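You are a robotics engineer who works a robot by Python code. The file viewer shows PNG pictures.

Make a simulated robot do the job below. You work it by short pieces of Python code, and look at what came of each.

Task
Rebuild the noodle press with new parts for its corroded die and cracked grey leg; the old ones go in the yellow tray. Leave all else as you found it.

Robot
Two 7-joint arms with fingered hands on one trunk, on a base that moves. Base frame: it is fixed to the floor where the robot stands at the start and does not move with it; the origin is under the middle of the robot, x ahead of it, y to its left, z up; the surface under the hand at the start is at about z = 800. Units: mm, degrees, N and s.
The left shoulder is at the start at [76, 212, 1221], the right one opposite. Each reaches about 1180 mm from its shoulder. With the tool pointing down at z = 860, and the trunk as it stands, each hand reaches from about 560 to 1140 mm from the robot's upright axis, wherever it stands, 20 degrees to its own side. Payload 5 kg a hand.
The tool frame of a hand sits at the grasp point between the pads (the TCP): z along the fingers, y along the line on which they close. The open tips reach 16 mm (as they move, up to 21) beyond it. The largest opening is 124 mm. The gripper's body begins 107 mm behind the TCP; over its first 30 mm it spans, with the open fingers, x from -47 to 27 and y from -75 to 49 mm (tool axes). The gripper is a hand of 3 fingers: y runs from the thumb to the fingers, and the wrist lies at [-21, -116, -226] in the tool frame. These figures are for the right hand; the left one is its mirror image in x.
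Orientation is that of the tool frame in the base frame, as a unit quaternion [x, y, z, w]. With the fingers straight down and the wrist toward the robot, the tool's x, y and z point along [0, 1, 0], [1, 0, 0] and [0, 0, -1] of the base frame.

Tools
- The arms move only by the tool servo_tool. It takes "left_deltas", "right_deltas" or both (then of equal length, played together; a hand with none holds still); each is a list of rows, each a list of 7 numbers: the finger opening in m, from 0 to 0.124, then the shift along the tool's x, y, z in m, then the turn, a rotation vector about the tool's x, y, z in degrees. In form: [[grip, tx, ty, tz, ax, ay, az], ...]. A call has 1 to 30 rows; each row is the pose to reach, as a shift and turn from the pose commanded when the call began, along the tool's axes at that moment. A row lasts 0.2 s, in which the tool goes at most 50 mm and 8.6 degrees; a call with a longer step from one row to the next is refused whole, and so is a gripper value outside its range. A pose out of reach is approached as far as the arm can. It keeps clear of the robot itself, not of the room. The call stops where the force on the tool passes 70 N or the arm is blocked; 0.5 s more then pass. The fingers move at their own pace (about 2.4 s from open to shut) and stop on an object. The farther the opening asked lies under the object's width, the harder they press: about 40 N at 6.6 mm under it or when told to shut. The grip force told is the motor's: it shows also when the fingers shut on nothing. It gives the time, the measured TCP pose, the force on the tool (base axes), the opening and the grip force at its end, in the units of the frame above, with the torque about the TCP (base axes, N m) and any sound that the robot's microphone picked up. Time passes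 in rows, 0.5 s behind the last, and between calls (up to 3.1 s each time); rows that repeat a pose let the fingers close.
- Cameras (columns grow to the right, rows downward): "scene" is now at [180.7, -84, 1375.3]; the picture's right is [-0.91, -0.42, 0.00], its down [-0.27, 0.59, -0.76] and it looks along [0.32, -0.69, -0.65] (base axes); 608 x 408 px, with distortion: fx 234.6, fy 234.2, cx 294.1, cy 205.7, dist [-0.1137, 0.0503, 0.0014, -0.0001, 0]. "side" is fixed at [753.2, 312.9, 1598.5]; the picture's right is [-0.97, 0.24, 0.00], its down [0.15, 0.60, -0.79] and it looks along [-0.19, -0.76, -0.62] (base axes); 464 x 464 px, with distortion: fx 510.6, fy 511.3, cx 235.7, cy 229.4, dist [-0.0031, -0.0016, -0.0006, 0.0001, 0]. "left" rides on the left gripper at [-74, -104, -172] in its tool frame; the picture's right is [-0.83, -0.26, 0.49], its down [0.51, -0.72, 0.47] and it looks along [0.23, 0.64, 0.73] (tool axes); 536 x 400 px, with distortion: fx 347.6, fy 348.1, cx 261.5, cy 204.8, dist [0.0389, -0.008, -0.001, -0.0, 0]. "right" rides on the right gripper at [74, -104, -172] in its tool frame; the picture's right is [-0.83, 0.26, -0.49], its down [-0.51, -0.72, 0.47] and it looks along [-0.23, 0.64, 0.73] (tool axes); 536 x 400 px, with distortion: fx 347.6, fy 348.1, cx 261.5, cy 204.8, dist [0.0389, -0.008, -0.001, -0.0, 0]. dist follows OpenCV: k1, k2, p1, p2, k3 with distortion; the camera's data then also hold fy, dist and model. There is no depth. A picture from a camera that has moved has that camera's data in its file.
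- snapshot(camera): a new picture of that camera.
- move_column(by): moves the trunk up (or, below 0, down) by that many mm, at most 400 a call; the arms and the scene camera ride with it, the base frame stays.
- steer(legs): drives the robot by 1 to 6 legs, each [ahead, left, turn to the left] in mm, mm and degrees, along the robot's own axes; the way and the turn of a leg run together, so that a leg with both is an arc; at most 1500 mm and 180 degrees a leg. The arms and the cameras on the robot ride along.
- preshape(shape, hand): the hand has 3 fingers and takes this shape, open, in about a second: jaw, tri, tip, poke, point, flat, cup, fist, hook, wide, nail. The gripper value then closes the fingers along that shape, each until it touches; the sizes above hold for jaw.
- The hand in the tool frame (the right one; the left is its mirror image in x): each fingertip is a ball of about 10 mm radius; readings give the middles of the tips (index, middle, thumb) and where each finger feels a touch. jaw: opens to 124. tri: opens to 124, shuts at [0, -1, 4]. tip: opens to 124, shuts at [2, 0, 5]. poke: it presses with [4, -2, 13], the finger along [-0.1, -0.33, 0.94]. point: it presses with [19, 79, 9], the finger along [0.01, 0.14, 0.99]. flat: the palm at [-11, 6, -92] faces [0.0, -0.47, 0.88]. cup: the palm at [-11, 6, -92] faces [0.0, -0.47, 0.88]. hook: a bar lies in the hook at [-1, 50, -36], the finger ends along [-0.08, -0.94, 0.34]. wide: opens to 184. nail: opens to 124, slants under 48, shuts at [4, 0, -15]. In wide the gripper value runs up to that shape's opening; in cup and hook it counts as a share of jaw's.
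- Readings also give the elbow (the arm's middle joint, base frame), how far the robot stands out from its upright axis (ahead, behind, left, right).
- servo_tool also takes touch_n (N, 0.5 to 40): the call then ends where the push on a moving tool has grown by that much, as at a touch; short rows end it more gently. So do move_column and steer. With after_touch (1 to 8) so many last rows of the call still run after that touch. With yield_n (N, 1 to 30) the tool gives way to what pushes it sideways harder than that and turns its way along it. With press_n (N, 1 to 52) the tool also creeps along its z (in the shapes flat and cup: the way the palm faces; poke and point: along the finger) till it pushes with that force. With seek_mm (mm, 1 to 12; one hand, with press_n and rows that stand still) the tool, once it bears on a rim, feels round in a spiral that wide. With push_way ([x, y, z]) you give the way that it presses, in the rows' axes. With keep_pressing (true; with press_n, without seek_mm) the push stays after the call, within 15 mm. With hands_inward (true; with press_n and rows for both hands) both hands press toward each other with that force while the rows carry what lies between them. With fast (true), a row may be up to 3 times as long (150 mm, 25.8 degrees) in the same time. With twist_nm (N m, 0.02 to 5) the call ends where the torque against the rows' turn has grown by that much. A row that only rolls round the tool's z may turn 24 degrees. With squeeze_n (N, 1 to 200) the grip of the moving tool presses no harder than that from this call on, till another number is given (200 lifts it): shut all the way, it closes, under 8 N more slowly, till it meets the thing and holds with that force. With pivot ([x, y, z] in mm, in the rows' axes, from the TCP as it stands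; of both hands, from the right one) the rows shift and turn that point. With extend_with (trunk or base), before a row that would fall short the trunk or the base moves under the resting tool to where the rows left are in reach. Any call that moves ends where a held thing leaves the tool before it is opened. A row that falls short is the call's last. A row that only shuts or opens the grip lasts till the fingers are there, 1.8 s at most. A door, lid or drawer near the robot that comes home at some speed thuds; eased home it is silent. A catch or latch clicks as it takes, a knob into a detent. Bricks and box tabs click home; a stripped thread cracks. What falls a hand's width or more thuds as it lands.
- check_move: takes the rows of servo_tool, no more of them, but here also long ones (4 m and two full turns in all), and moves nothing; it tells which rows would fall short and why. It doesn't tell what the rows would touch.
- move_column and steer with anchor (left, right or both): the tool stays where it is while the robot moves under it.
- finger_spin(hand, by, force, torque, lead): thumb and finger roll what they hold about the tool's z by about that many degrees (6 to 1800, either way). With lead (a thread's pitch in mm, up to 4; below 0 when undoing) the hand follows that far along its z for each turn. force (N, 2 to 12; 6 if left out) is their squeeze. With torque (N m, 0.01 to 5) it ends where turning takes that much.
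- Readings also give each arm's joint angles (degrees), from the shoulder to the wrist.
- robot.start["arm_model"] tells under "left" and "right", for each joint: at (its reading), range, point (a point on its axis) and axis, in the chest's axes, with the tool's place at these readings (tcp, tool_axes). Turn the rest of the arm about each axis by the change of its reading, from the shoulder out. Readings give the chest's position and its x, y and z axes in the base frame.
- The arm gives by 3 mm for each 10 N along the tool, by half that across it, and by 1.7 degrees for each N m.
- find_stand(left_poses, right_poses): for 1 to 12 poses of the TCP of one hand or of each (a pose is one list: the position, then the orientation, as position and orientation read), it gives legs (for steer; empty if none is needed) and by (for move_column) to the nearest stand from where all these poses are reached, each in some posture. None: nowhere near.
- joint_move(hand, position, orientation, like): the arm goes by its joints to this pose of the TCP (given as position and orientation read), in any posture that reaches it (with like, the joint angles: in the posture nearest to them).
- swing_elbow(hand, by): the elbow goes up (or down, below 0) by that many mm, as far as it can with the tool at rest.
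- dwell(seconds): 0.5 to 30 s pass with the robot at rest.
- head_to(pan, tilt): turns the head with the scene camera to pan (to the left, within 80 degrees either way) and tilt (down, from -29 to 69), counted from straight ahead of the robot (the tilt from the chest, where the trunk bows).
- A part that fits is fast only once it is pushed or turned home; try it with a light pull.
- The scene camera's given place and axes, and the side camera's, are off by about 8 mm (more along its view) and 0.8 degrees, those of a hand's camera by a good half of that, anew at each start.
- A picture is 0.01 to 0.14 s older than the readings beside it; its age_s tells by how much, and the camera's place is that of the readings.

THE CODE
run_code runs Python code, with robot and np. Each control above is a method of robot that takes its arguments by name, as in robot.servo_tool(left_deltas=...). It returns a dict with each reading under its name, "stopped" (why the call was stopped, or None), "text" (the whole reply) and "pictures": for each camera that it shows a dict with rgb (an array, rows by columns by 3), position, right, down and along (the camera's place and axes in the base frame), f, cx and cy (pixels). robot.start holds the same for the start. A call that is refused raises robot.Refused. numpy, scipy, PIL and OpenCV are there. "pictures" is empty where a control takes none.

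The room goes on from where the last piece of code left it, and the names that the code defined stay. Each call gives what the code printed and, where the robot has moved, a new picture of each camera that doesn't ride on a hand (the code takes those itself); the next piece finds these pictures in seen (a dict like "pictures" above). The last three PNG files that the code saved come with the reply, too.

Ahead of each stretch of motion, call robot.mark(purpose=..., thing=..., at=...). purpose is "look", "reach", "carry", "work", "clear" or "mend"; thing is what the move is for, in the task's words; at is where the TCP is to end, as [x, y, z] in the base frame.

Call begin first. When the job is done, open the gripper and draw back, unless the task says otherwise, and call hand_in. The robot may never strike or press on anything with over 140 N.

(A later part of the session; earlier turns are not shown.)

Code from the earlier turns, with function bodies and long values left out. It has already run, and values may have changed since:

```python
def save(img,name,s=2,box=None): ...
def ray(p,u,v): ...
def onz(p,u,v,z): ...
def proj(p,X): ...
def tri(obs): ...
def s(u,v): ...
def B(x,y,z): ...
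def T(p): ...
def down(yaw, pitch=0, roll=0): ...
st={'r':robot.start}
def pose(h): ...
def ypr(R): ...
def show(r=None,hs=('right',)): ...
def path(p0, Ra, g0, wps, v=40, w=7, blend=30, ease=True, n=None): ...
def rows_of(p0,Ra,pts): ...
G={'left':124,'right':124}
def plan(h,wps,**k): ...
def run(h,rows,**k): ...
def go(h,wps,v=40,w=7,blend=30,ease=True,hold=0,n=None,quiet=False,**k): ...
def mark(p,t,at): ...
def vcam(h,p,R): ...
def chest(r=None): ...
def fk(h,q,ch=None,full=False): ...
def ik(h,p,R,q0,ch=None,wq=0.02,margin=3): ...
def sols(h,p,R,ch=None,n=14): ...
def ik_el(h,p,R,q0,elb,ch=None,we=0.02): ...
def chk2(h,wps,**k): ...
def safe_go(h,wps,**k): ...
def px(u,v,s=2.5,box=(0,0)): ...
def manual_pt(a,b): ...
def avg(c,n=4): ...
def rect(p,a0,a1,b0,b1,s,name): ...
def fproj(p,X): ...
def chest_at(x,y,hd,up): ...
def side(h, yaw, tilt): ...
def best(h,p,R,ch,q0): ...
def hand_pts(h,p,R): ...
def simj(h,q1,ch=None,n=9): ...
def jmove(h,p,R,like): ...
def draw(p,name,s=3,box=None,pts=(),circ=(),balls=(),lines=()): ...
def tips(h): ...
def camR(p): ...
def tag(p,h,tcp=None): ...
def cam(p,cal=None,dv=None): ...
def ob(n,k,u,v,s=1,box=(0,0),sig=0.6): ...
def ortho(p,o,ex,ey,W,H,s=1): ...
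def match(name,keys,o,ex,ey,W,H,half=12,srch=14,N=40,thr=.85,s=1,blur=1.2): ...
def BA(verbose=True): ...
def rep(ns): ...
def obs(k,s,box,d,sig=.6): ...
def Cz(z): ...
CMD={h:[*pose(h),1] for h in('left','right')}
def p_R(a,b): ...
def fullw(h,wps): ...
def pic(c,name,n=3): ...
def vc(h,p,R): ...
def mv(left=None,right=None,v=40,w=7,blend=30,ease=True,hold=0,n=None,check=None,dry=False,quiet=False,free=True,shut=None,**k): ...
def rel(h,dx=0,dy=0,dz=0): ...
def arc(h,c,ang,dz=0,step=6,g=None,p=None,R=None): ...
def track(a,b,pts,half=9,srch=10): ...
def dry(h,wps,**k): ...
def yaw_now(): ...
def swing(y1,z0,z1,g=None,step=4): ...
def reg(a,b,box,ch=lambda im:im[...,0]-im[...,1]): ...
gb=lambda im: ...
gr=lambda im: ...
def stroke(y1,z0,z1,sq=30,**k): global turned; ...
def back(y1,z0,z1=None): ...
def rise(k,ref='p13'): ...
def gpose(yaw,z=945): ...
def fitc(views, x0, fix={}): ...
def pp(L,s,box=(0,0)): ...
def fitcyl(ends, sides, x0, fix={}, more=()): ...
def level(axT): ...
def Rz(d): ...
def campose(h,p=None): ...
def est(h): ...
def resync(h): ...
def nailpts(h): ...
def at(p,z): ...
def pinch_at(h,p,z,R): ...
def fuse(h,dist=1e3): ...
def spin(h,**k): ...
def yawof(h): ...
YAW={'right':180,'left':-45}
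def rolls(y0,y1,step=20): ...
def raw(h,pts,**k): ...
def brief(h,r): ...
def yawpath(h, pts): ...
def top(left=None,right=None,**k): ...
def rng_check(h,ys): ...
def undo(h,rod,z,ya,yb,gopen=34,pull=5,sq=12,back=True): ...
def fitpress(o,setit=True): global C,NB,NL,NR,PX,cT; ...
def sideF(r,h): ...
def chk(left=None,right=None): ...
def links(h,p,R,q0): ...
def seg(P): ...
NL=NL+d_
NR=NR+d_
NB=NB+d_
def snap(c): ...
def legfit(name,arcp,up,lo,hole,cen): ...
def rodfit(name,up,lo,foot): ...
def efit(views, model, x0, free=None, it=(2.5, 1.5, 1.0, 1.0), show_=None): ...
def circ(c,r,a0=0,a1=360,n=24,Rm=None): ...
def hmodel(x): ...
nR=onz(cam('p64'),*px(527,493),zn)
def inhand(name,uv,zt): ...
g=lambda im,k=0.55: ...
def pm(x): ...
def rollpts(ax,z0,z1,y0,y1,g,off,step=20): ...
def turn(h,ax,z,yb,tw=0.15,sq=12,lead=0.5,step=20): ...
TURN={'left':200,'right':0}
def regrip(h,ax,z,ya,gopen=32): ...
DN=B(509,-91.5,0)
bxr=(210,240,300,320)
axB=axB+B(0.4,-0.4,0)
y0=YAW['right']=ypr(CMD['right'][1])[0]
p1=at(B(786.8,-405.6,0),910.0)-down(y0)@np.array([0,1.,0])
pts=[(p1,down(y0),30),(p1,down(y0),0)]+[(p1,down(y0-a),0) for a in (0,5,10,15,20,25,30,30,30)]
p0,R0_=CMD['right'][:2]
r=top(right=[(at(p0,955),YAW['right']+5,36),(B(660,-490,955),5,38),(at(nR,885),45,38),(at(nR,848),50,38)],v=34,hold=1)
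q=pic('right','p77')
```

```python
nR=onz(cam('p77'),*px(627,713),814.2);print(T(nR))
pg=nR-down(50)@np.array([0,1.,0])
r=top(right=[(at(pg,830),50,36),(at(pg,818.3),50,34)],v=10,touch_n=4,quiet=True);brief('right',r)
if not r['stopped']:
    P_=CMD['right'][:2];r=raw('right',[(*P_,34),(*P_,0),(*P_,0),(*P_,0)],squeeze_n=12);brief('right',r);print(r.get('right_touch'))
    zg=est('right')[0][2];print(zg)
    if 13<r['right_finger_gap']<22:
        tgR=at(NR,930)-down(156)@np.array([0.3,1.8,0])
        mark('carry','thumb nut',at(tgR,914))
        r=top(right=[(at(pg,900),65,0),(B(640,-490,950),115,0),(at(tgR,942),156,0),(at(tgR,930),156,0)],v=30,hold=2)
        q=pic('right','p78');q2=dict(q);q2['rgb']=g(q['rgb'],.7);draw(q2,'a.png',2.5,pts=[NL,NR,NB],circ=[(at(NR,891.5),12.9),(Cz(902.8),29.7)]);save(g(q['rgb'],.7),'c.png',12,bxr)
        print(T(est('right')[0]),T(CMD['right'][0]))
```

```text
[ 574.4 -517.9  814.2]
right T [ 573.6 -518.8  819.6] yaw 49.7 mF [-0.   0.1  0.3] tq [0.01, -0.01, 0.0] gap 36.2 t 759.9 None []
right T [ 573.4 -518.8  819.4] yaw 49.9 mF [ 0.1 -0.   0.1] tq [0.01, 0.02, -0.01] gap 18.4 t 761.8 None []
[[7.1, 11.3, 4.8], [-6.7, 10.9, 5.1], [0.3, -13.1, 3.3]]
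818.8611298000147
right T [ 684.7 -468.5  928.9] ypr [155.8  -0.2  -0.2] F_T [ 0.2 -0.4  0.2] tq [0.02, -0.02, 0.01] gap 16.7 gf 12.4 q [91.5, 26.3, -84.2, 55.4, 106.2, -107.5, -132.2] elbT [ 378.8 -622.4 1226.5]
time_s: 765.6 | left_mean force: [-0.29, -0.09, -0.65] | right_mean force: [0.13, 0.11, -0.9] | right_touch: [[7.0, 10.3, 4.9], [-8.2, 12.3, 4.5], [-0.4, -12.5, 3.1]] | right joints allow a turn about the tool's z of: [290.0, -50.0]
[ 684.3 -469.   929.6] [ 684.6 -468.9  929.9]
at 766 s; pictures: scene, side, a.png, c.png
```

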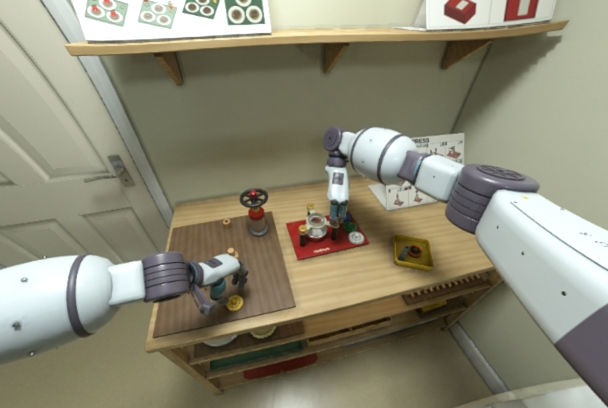

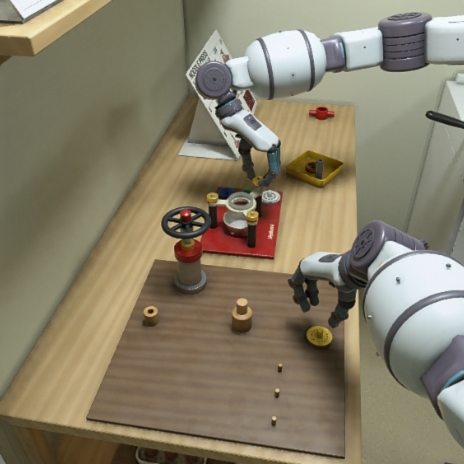

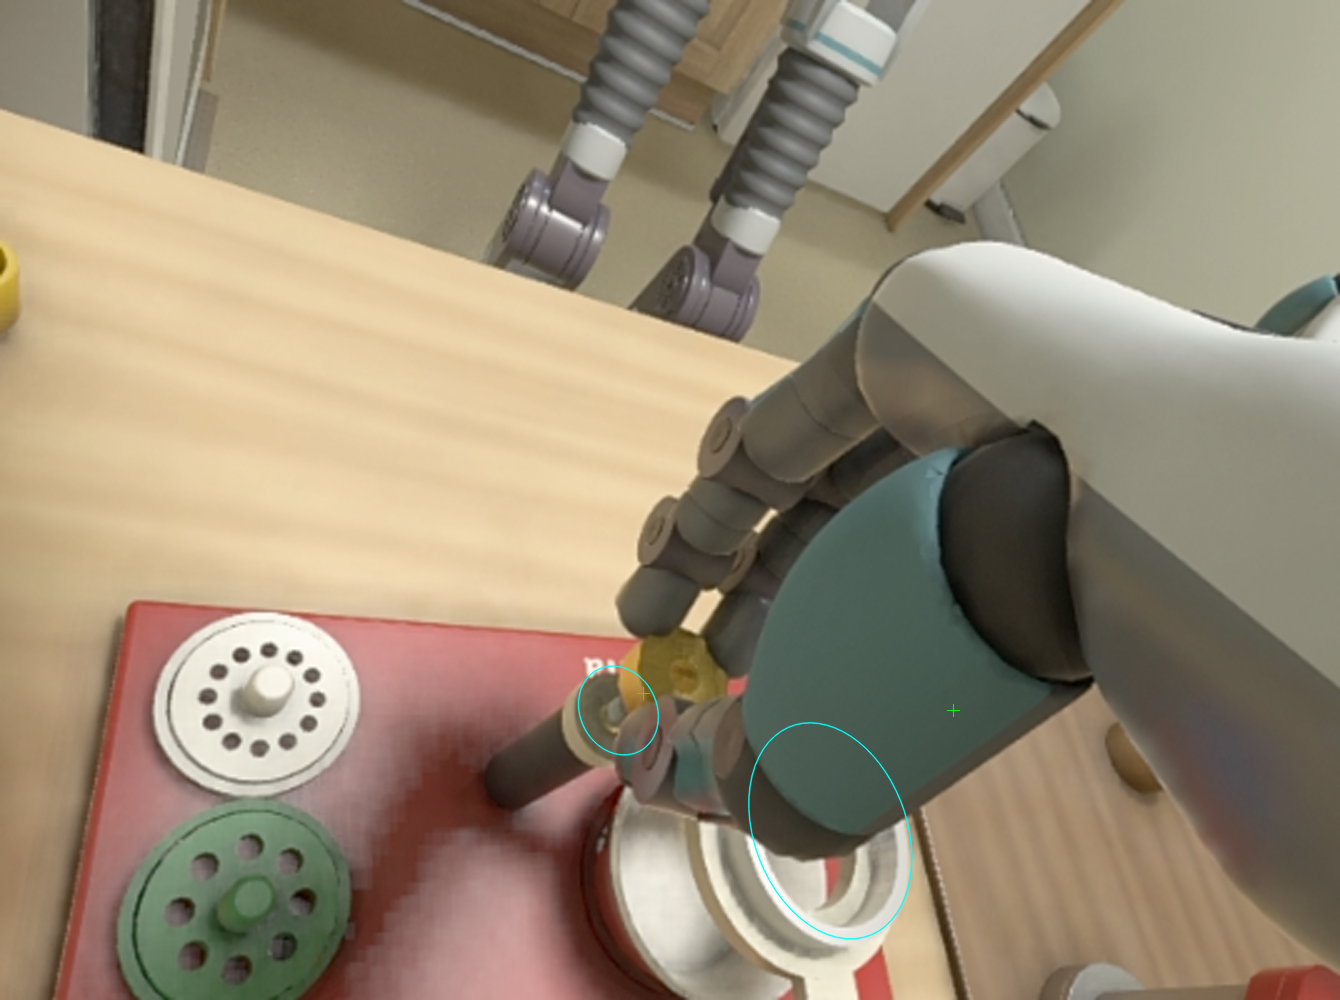

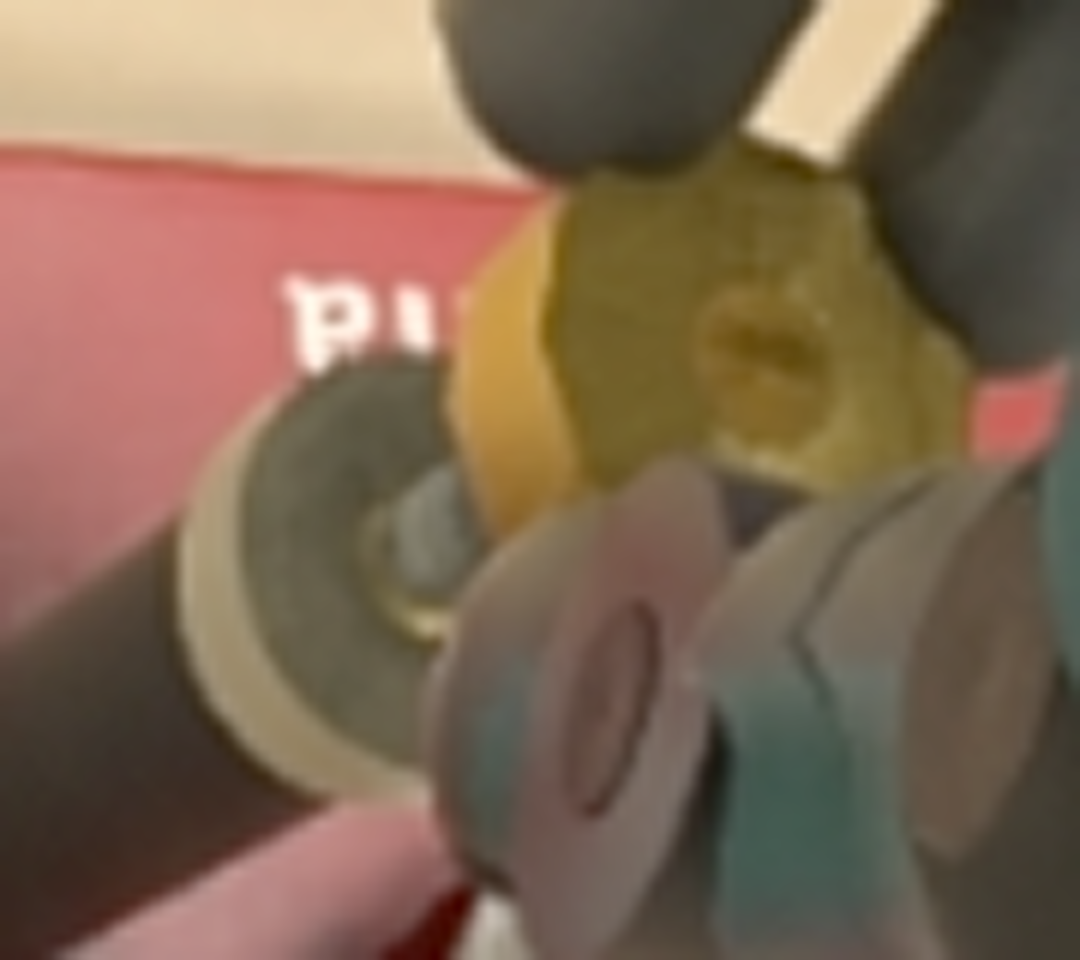

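```python
q=cam('p78');zt=q['Rt'][1][2]
nut=onz(q,*px(765,365,12,bxr),zt-4.6);oR=inhand('p78',px(765,365,12,bxr),4.6)
pad=fitc([(q,pp([(400,351),(330,368),(270,420),(243,500),(245,590),(290,690),(360,752),(415,770)],12,bxr))],[683,-468,891.5,13],fix={'z':891.5})
print(T(nut),oR,pad,T(onz(q,*px(452,540,12,bxr),891.5)),T(NR),T(q['Rt'][1]))
```

```text
[ 684. -467.  925.] [-1.7  1.1  4.6] (array([ 685. , -469.9,  891.5,   12.7]), 0.13) [ 683.7 -468.5  891.5] [ 682.9 -468.4  905.9] [ 684.3 -469.   929.6]
at 766 s; pictures: none, as the robot has not moved
```

```python
p_=rel('right',-0.8,-1.3,0);R_=down(156)
zs=[928.5,927,925.6,924.3,923,921.5,919.5,917.5,916,914.7,913.5,912.3,911.2]
r=raw('right',[(at(p_,z),R_,0) for z in zs],touch_n=3);show(r);print(T(p_))
q=pic('right','p79');save(g(q['rgb'],.7),'c.png',12,bxr)
```

```text
STOPPED: stopped in row 13 (right hand): the force on the tool changed by as much as was asked; the commanded pose now lies on the row's line, as far along as the tool got
right T [ 683.5 -471.1  914.3] ypr [155.8  -0.1  -0.1] F_T [0.3 0.5 0.8] tq [0.05, 0.02, -0.03] gap 14.1 gf 11.7 q [90.5, 25.8, -84.1, 54.1, 105.4, -107.0, -133.2] elbT [ 378.3 -619.9 1216.4]
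time_s: 768.6 | right_touch: [[8.0, 10.3, 5.0], [-9.5, 11.5, 5.3], [-0.1, -12.7, 4.6]] | right joints allow a turn about the tool's z of: [290.0, -40.0] | stopped in row 13 (right hand): the force on the tool changed by as much as was asked; the commanded pose now lies on the row's line, as far along as the tool got
[ 683.8 -470.2  929.9]
at 769 s; pictures: scene, side, c.png
```

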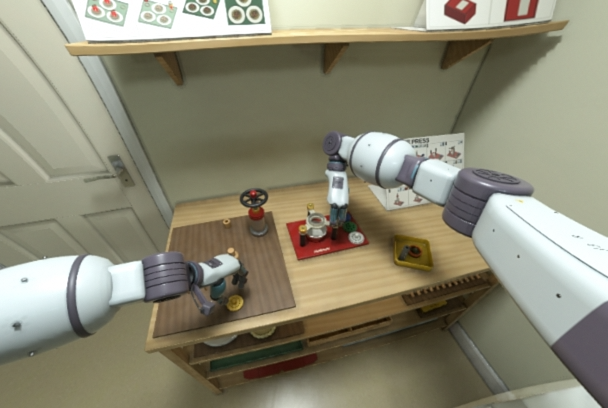

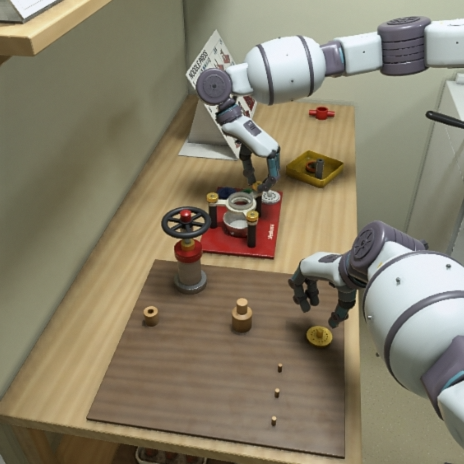

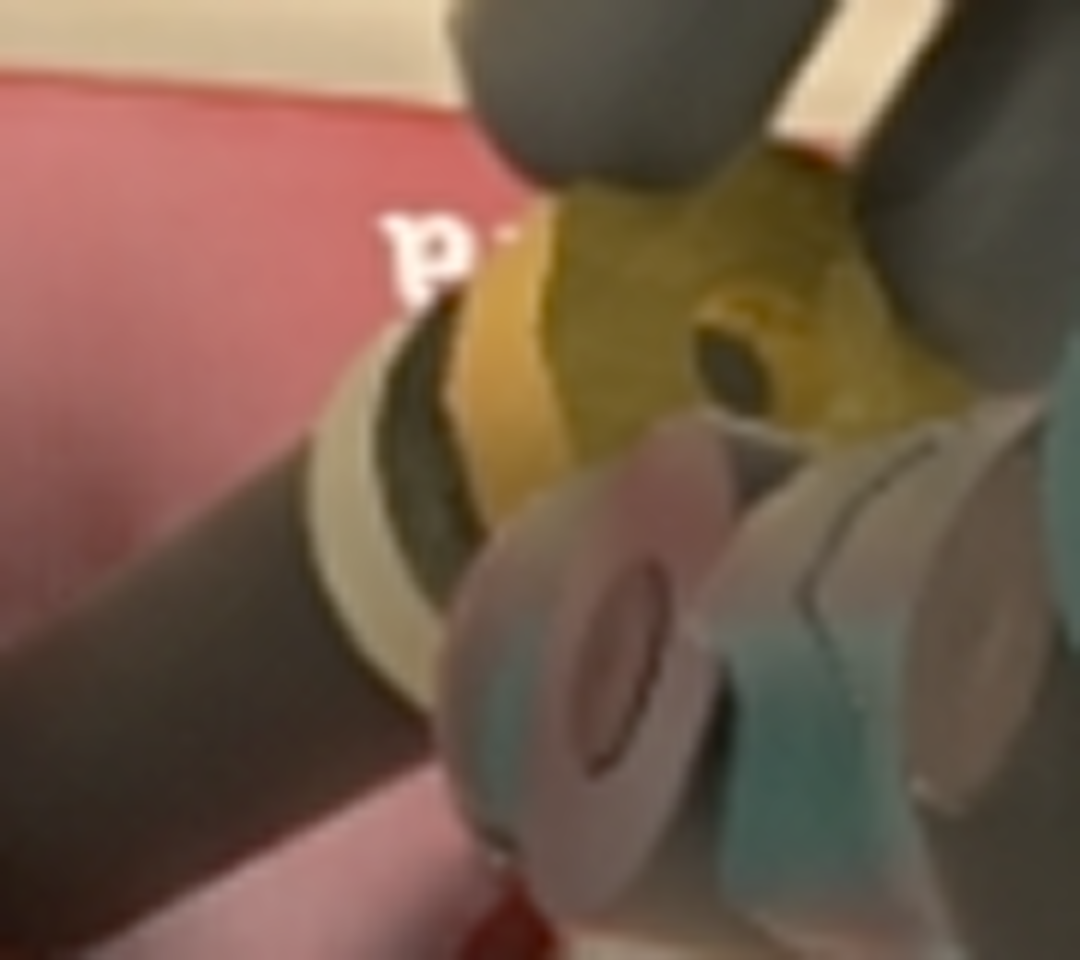

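```python
y0=YAW['right']=ypr(CMD['right'][1])[0]
axR=B(683.1,-468.6,0);z_=CMD['right'][0][2]
o_=CMD['right'][1].T@(at(axR,z_)-CMD['right'][0]);print(o_)
o_=(o_+oR)/2
mark('work','thumb nut',at(axR,910))
pts=[(CMD['right'][0],down(y0),0)]+rollpts(axR,z_,z_,y0,-62,0,o_,15);YAW['right']=40.
r=raw('right',pts+[pts[-1]]*2,press_n=2.5,twist_nm=0.25);brief('right',r);print(r.get('right_touch'),T(est('right')[0]),T(CMD['right'][0]))
if not r['stopped']: YAW['right']=-62.
TURN['right']=y0-YAW['right']
q=pic('right','p80');save(g(q['rgb'],.7),'c.png',12,bxr)
```

```text
[-1.6  1.7 -0. ]
right T [ 684.8 -466.7  914.3] yaw -61.9 mF [-0.1 -2.1  2.2] tq [-0.01, 0.02, 0.03] gap 15.2 t 773.0 None []
[[7.5, 10.6, 4.9], [-9.3, 12.7, 5.3], [-0.3, -9.7, 4.1]] [ 684.4 -466.7  913.9] [ 683.9 -466.6  914.1]
at 773 s; pictures: scene, side, c.png
```

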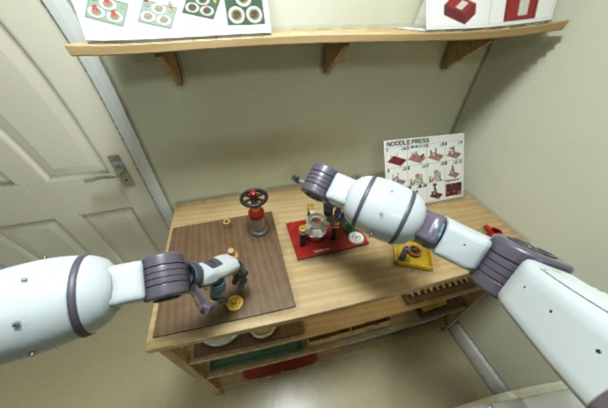

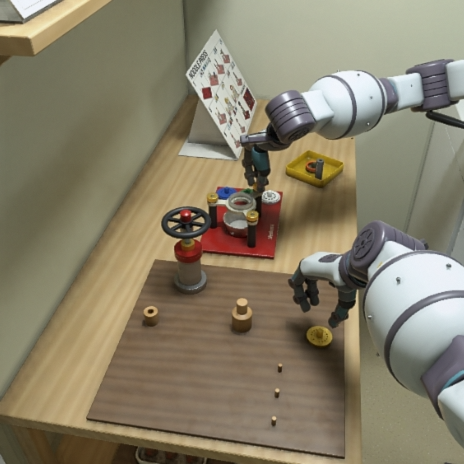

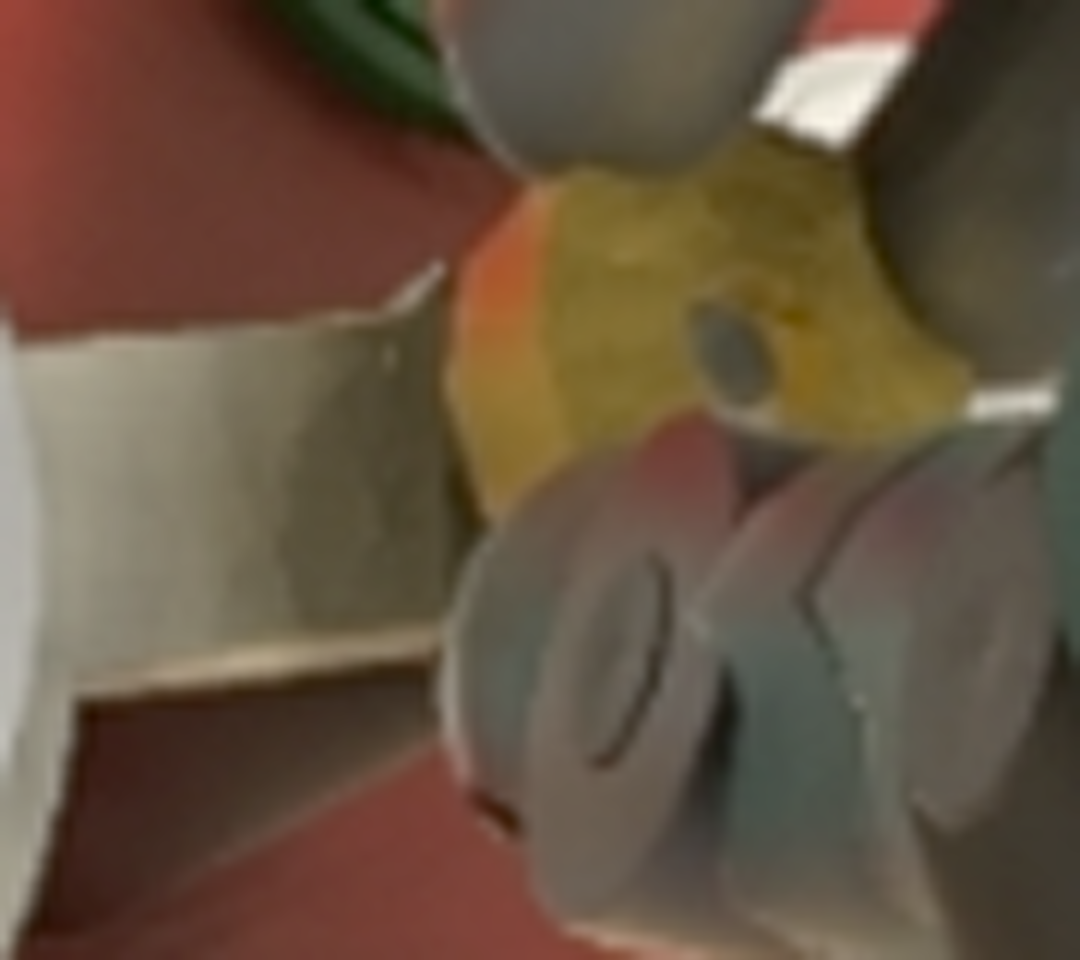

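```python
CMD['right'][0][2]=913.1
for i,z in enumerate([911.8,911.5,911.2]):
    r=regrip('right',axR,z,156)
    if r['stopped']: break
    r=turn('right',axR,z,-62,tw=0.2,step=17)
    if r['stopped'] or sideF(r,'right')>8: break
q=pic('right','p81');save(g(q['rgb'],.7),'c.png',12,bxr);print(r.get('right_touch'))
```

```text
back: est-CMD [ 0.4  0.7 -0.7] F [ 0.2 -0.4  0.4] None
right T [ 682.4 -468.5  911. ] yaw -62.0 mF [-2.3 -2.5 -0. ] tq [-0.06, 0.04, 0.05] gap 19.1 t 781.8 None []
  turned 436
  back: est-CMD [ 0.8 -0.3 -0.6] F [-0.1 -0.5 -0.5] None
right T [ 682.8 -467.6  910.9] yaw -62.1 mF [-1.1 -1.5  0.3] tq [0.02, -0.03, 0.03] gap 19.2 t 790.6 None []
  turned 654
  back: est-CMD [ 0.1  0.4 -0.1] F [ 0.6  0.4 -0.1] None
right T [ 681.8 -468.6  910.9] yaw -62.0 mF [-1.5 -4.6  0.5] tq [0.01, -0.03, 0.01] gap 16.3 t 799.5 None []
  turned 872
[[10.9, 12.3, 4.7], [-8.1, 9.2, 3.4], [3.1, -12.9, 4.0]]
at 800 s; pictures: scene, side, c.png
```

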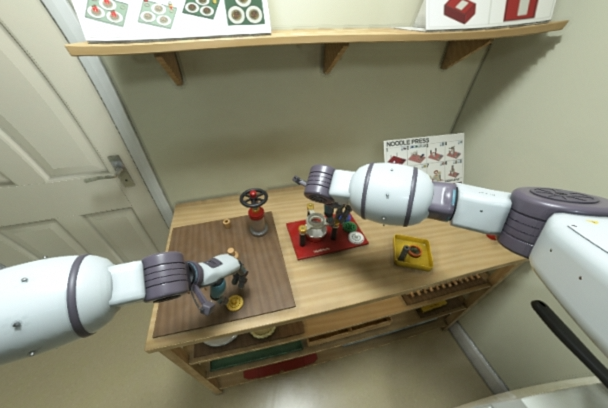

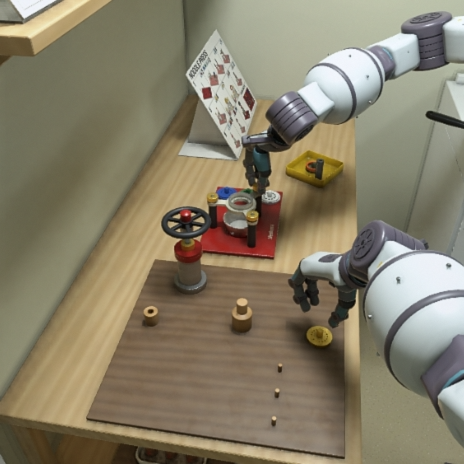

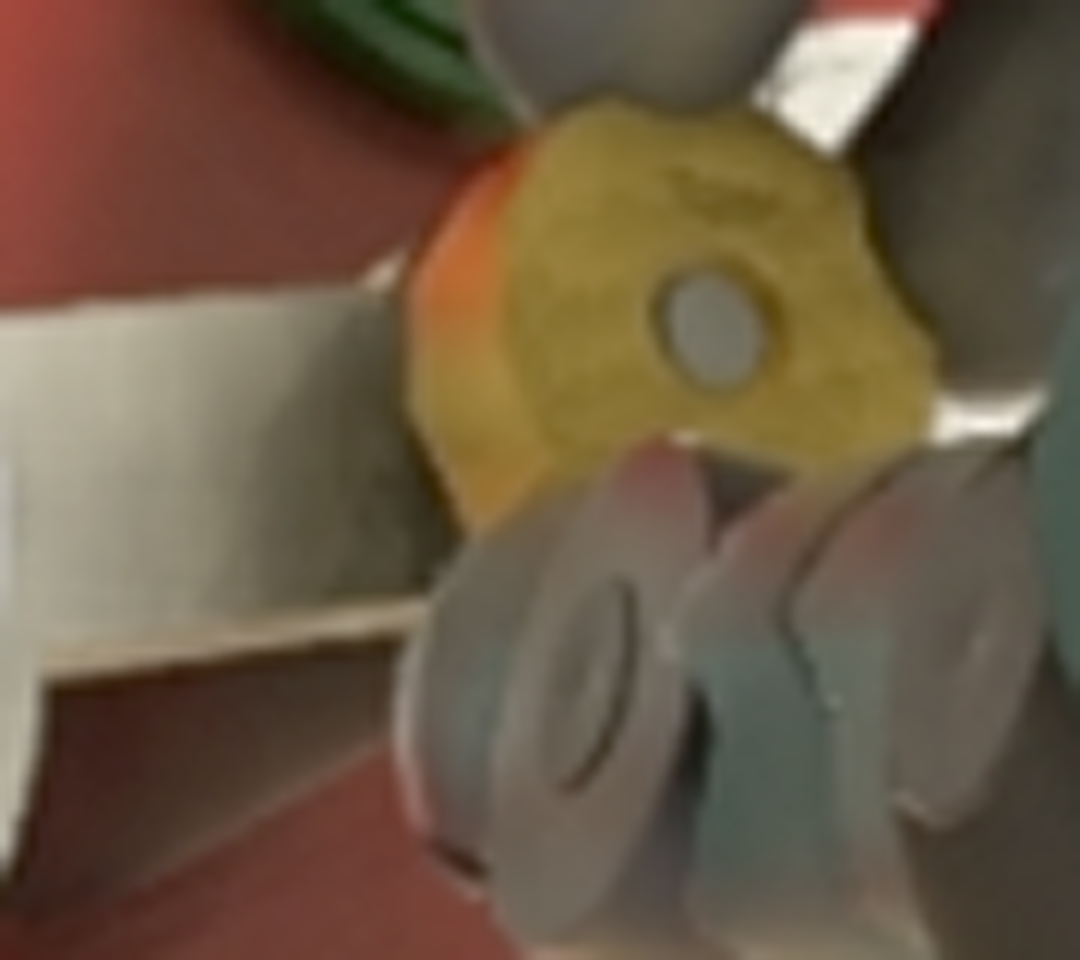

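```python
axR=axR+B(-0.2,-0.4,0)
for i,(z,ya,stp) in enumerate([(910.9,156,17),(910.7,156,17),(910.6,156,17),(910.3,70,9)]):
    r=regrip('right',axR,z,ya)
    if r['stopped']: break
    r=turn('right',axR,z,-62,tw=0.18,step=stp,lead=0.3)
    if r['stopped'] or sideF(r,'right')>8 or abs(r['right_wrist_torque'][2])>0.14: break
q=pic('right','p82');save(g(q['rgb'],.7),'c.png',12,bxr);print(r.get('right_touch'))
```

```text
back: est-CMD [-0.3 -0.3 -1.1] F [-0.5 -0.4  0.6] None
right T [ 684.3 -469.6  910.5] yaw -62.3 mF [-0.9 -3.   0.3] tq [-0.01, 0.0, 0.02] gap 19.5 t 808.5 None []
  turned 1090
  back: est-CMD [ 0.8  0.2 -0.6] F [-0.7  0.8  0.2] None
right T [ 682.8 -468.6  910.3] yaw -62.4 mF [ 0.7 -3.8  0.6] tq [-0.07, -0.04, 0.01] gap 17.5 t 817.4 None []
  turned 1308
  back: est-CMD [0.2 0.8 1.5] F [0.1 0.1 0.5] None
right T [ 683.2 -467.6  911.8] yaw -61.9 mF [ 2.  -1.5  1.7] tq [0.01, 0.01, 0.07] gap 14.3 t 826.7 None []
  turned 1526
  back: est-CMD [-0.7 -0.3 -0.1] F [ 0.   0.9 -0.2] None
right T [ 681.8 -467.7  910.5] yaw 0.1 mF [-0.6  1.4  0.6] tq [0.0, 0.01, 0.16] gap 17.1 t 834.9 stopped in row 11 (right hand): the torque grew by the amount asked; the commanded pose is now the measured one []
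  turned 1596
[[7.1, 12.1, 6.3], [-7.0, 13.1, 6.6], [-0.6, -11.2, 6.5]]
at 835 s; pictures: scene, side, c.png
```

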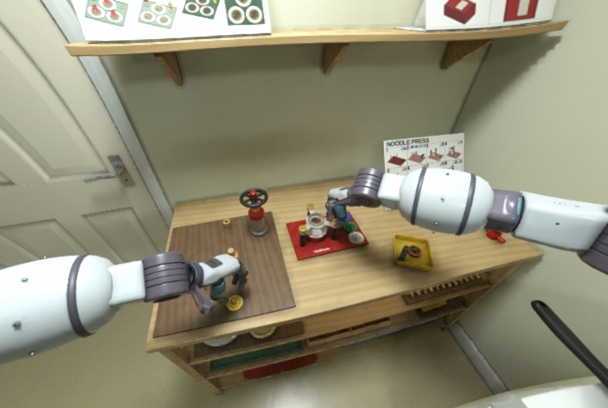

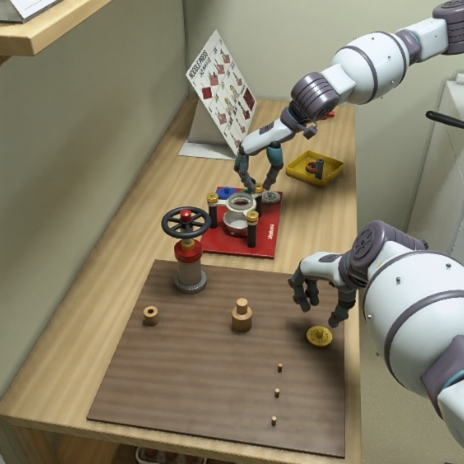

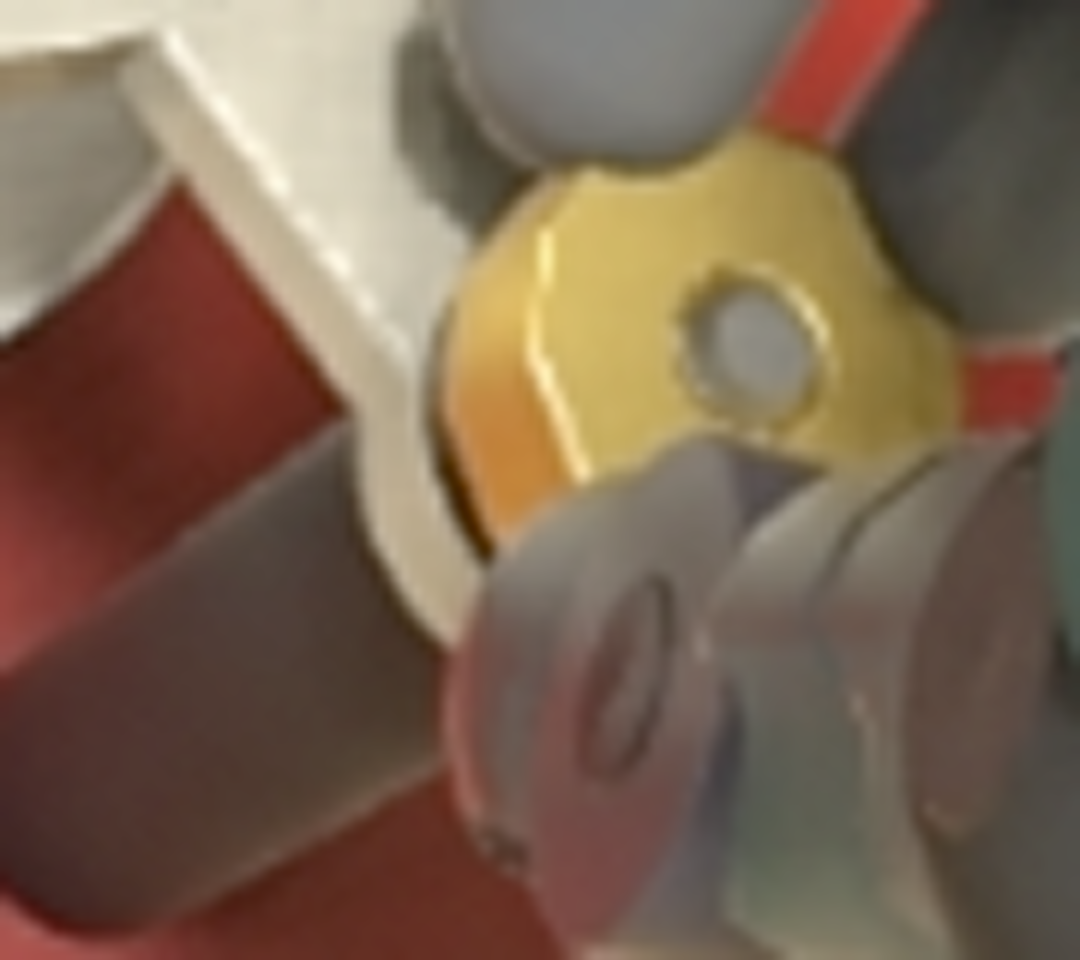

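```python
p0,R0_=CMD['right'][:2];YAW['right']=ypr(R0_)[0]
mark('clear','thumb nut',at(p0,950))
r=raw('right',[(p0,R0_,0),(p0,R0_,34)]);resync('right')
SE=B(553,-742,0)
mark('reach','seal',at(SE,905))
r=top(right=[(at(p0,955),YAW['right'],40),(B(590,-690,955),12,60),(at(SE,925),16,70),(at(SE,905),16,70)],v=36,hold=1)
for h in('right','left'):
    r=robot.preshape(shape='nail',hand=h);st['r']=r;G[h]=124
show(r,('left','right'));print(r['left_fingertips'],r['right_fingertips'])
q=pic('right','p83');draw(q,'a.png',2.5,circ=[(at(SE,816),24.8)])
q=pic('left','l60');draw(q,'b.png',2.5,circ=[(at(DN,814),24.5)])
```

```text
right T [ 552.2 -743.1  906.6] ypr [16.  -0.1  0.1] F_T [-2.1 -0.4 -0.8] tq [0.0, -0.02, -0.03] gap 69.2 gf 0.1 q [83.7, 78.0, -88.9, 98.3, 84.3, -33.4, -3.5] elbT [  35.  -856.2 1284.9]
time_s: 839.3 | right joints allow a turn about the tool's z of: [170.0, -170.0]
left T [510.  -94.2 883.4] ypr [-39.9  -0.1   0.6] F_T [ 0.6  0.3 -0.2] tq [-0.04, -0.01, -0.01] gap 118.8 gf 0.0 q [80.0, 62.3, -94.0, 128.8, 34.0, -50.5, 51.2] elbT [ 313.1  404.  1227. ]
right T [ 552.5 -743.   906.6] ypr [16.  -0.1 -0.1] F_T [-0.4  0.4 -0.3] tq [-0.02, 0.01, 0.01] gap 113.7 gf 0.1 q [83.7, 78.0, -88.9, 98.3, 84.2, -33.4, -3.4] elbT [  37.2 -860.8 1285.7]
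time_s: 841.3
[[-1.9, 70.1, 3.2], [13.3, -4.0, -52.7], [0.3, -72.2, 2.3]] [[0.8, 67.0, 4.0], [-13.0, -3.7, -56.8], [-0.5, -73.1, 1.9]]
at 845 s; pictures: scene, side, a.png, b.png
```

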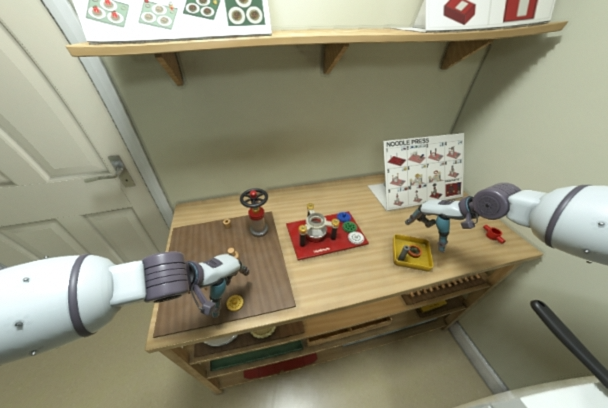

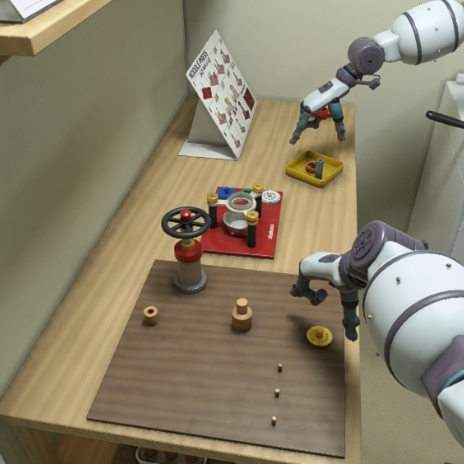

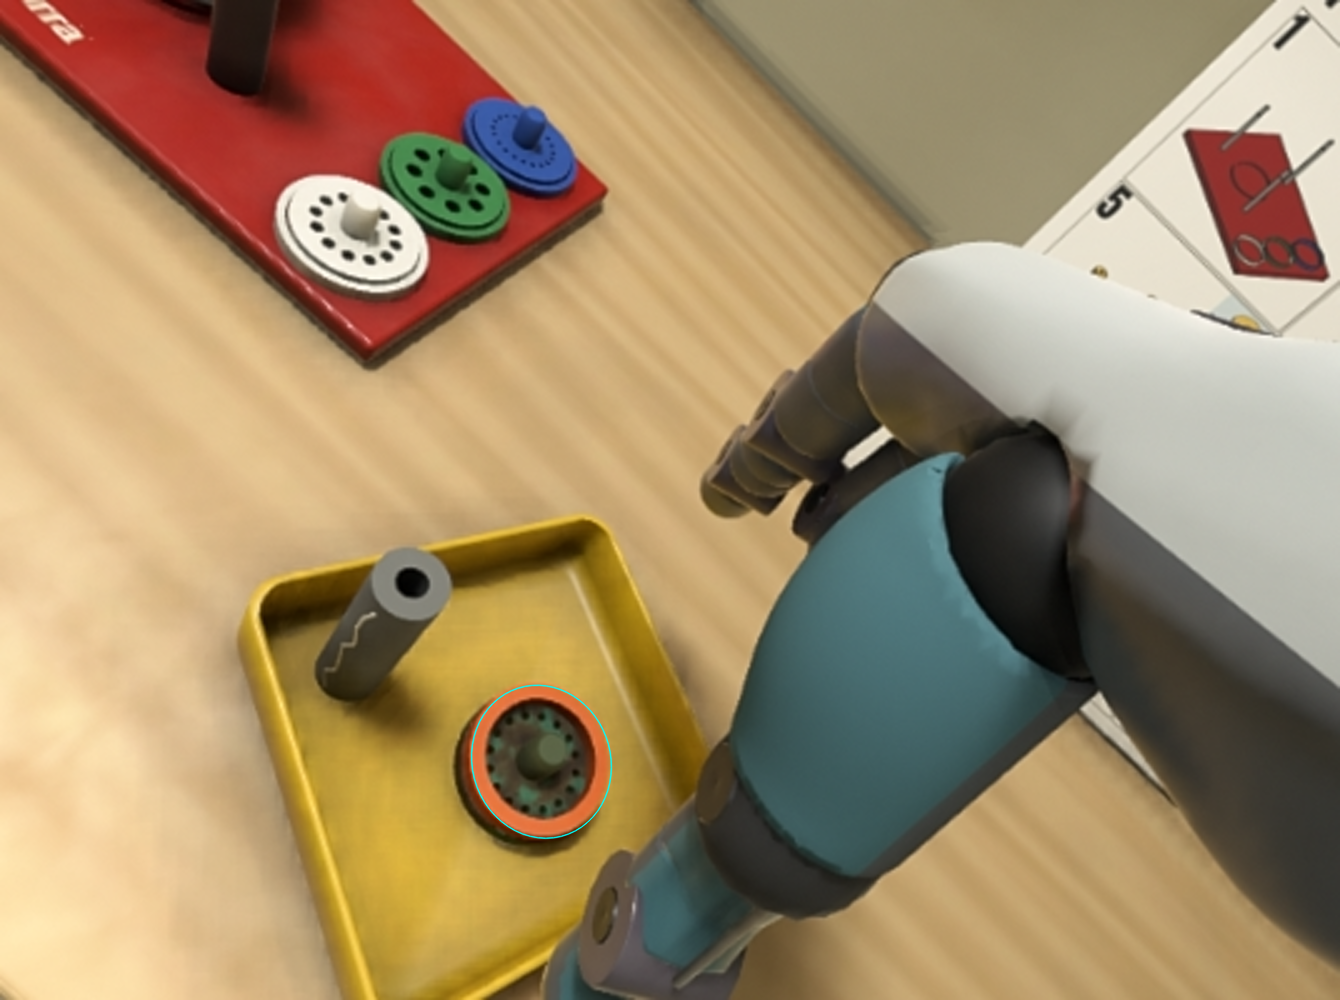

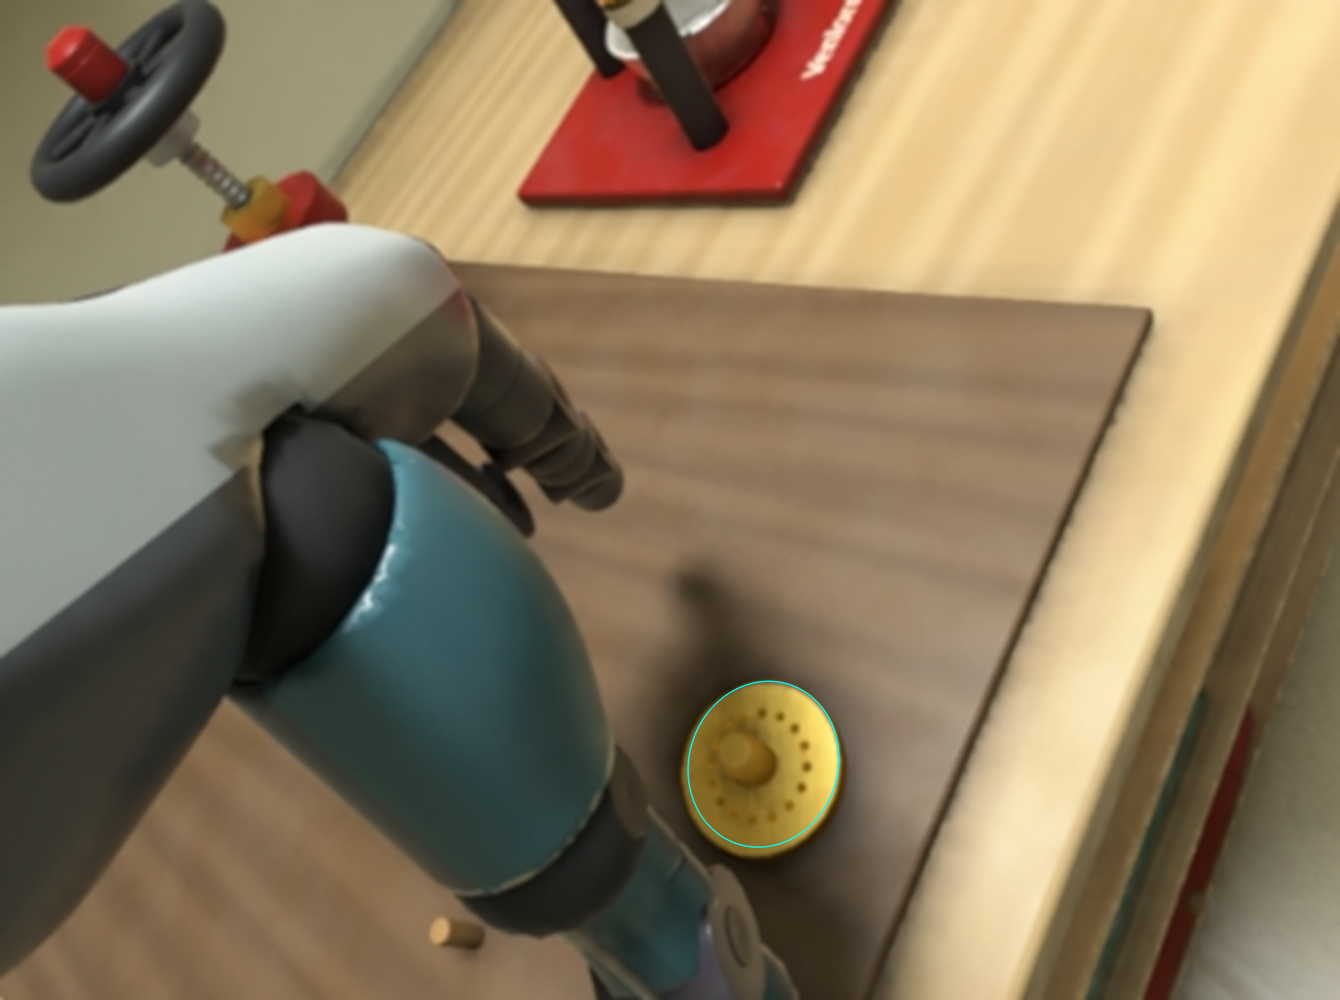

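```python
def dm(x):
    c=B(x[0],x[1],x[2]);k=B(x[0],x[1],x[4])
    return [[circ(c,x[3],0,350,36),circ(k,6,-120,60,10)],[circ(c,x[3],-70,130,24),circ(k,6,0,340,12)],[circ(c,x[3],30,200,20),circ(k,6,30,200,8)]]
xd=efit([cam('l60'),cam('l40'),cam('p69')],dm,[508.7,-91,814,25.2,829])
draw(cam('l60'),'a.png',10,(260,260,350,350),lines=dm(xd)[0]);draw(cam('p69'),'b.png',16,(175,0,235,45),lines=dm(xd)[2])
def sm(x):
    c=B(x[0],x[1],x[2])
    return [[circ(c,x[3],0,350,36),circ(c,x[4],0,350,30)],[circ(c,x[3],110,280,20),circ(c,x[4],110,280,20)],[circ(c,x[3],200,350,20),circ(c,x[4],200,350,20)]]
xs=efit([cam('p83'),cam('l38'),cam('p59')],sm,[553,-742,816,24.8,19])
draw(cam('p83'),'c.png',12,(170,260,260,350),lines=sm(xs)[0]+[circ(B(xs[0],xs[1],xs[2]-8),24.8,120,260,10),circ(B(xs[0],xs[1],803),24.8,120,260,10)])
```

```text
fit [507.97, -89.67, 815.68, 25.29, 830.13] n 98 med 0.29
fit [551.44, -740.49, 819.0, 24.48, 19.23] n 130 med 0.1
at 845 s; pictures: a.png, b.png, c.png
```

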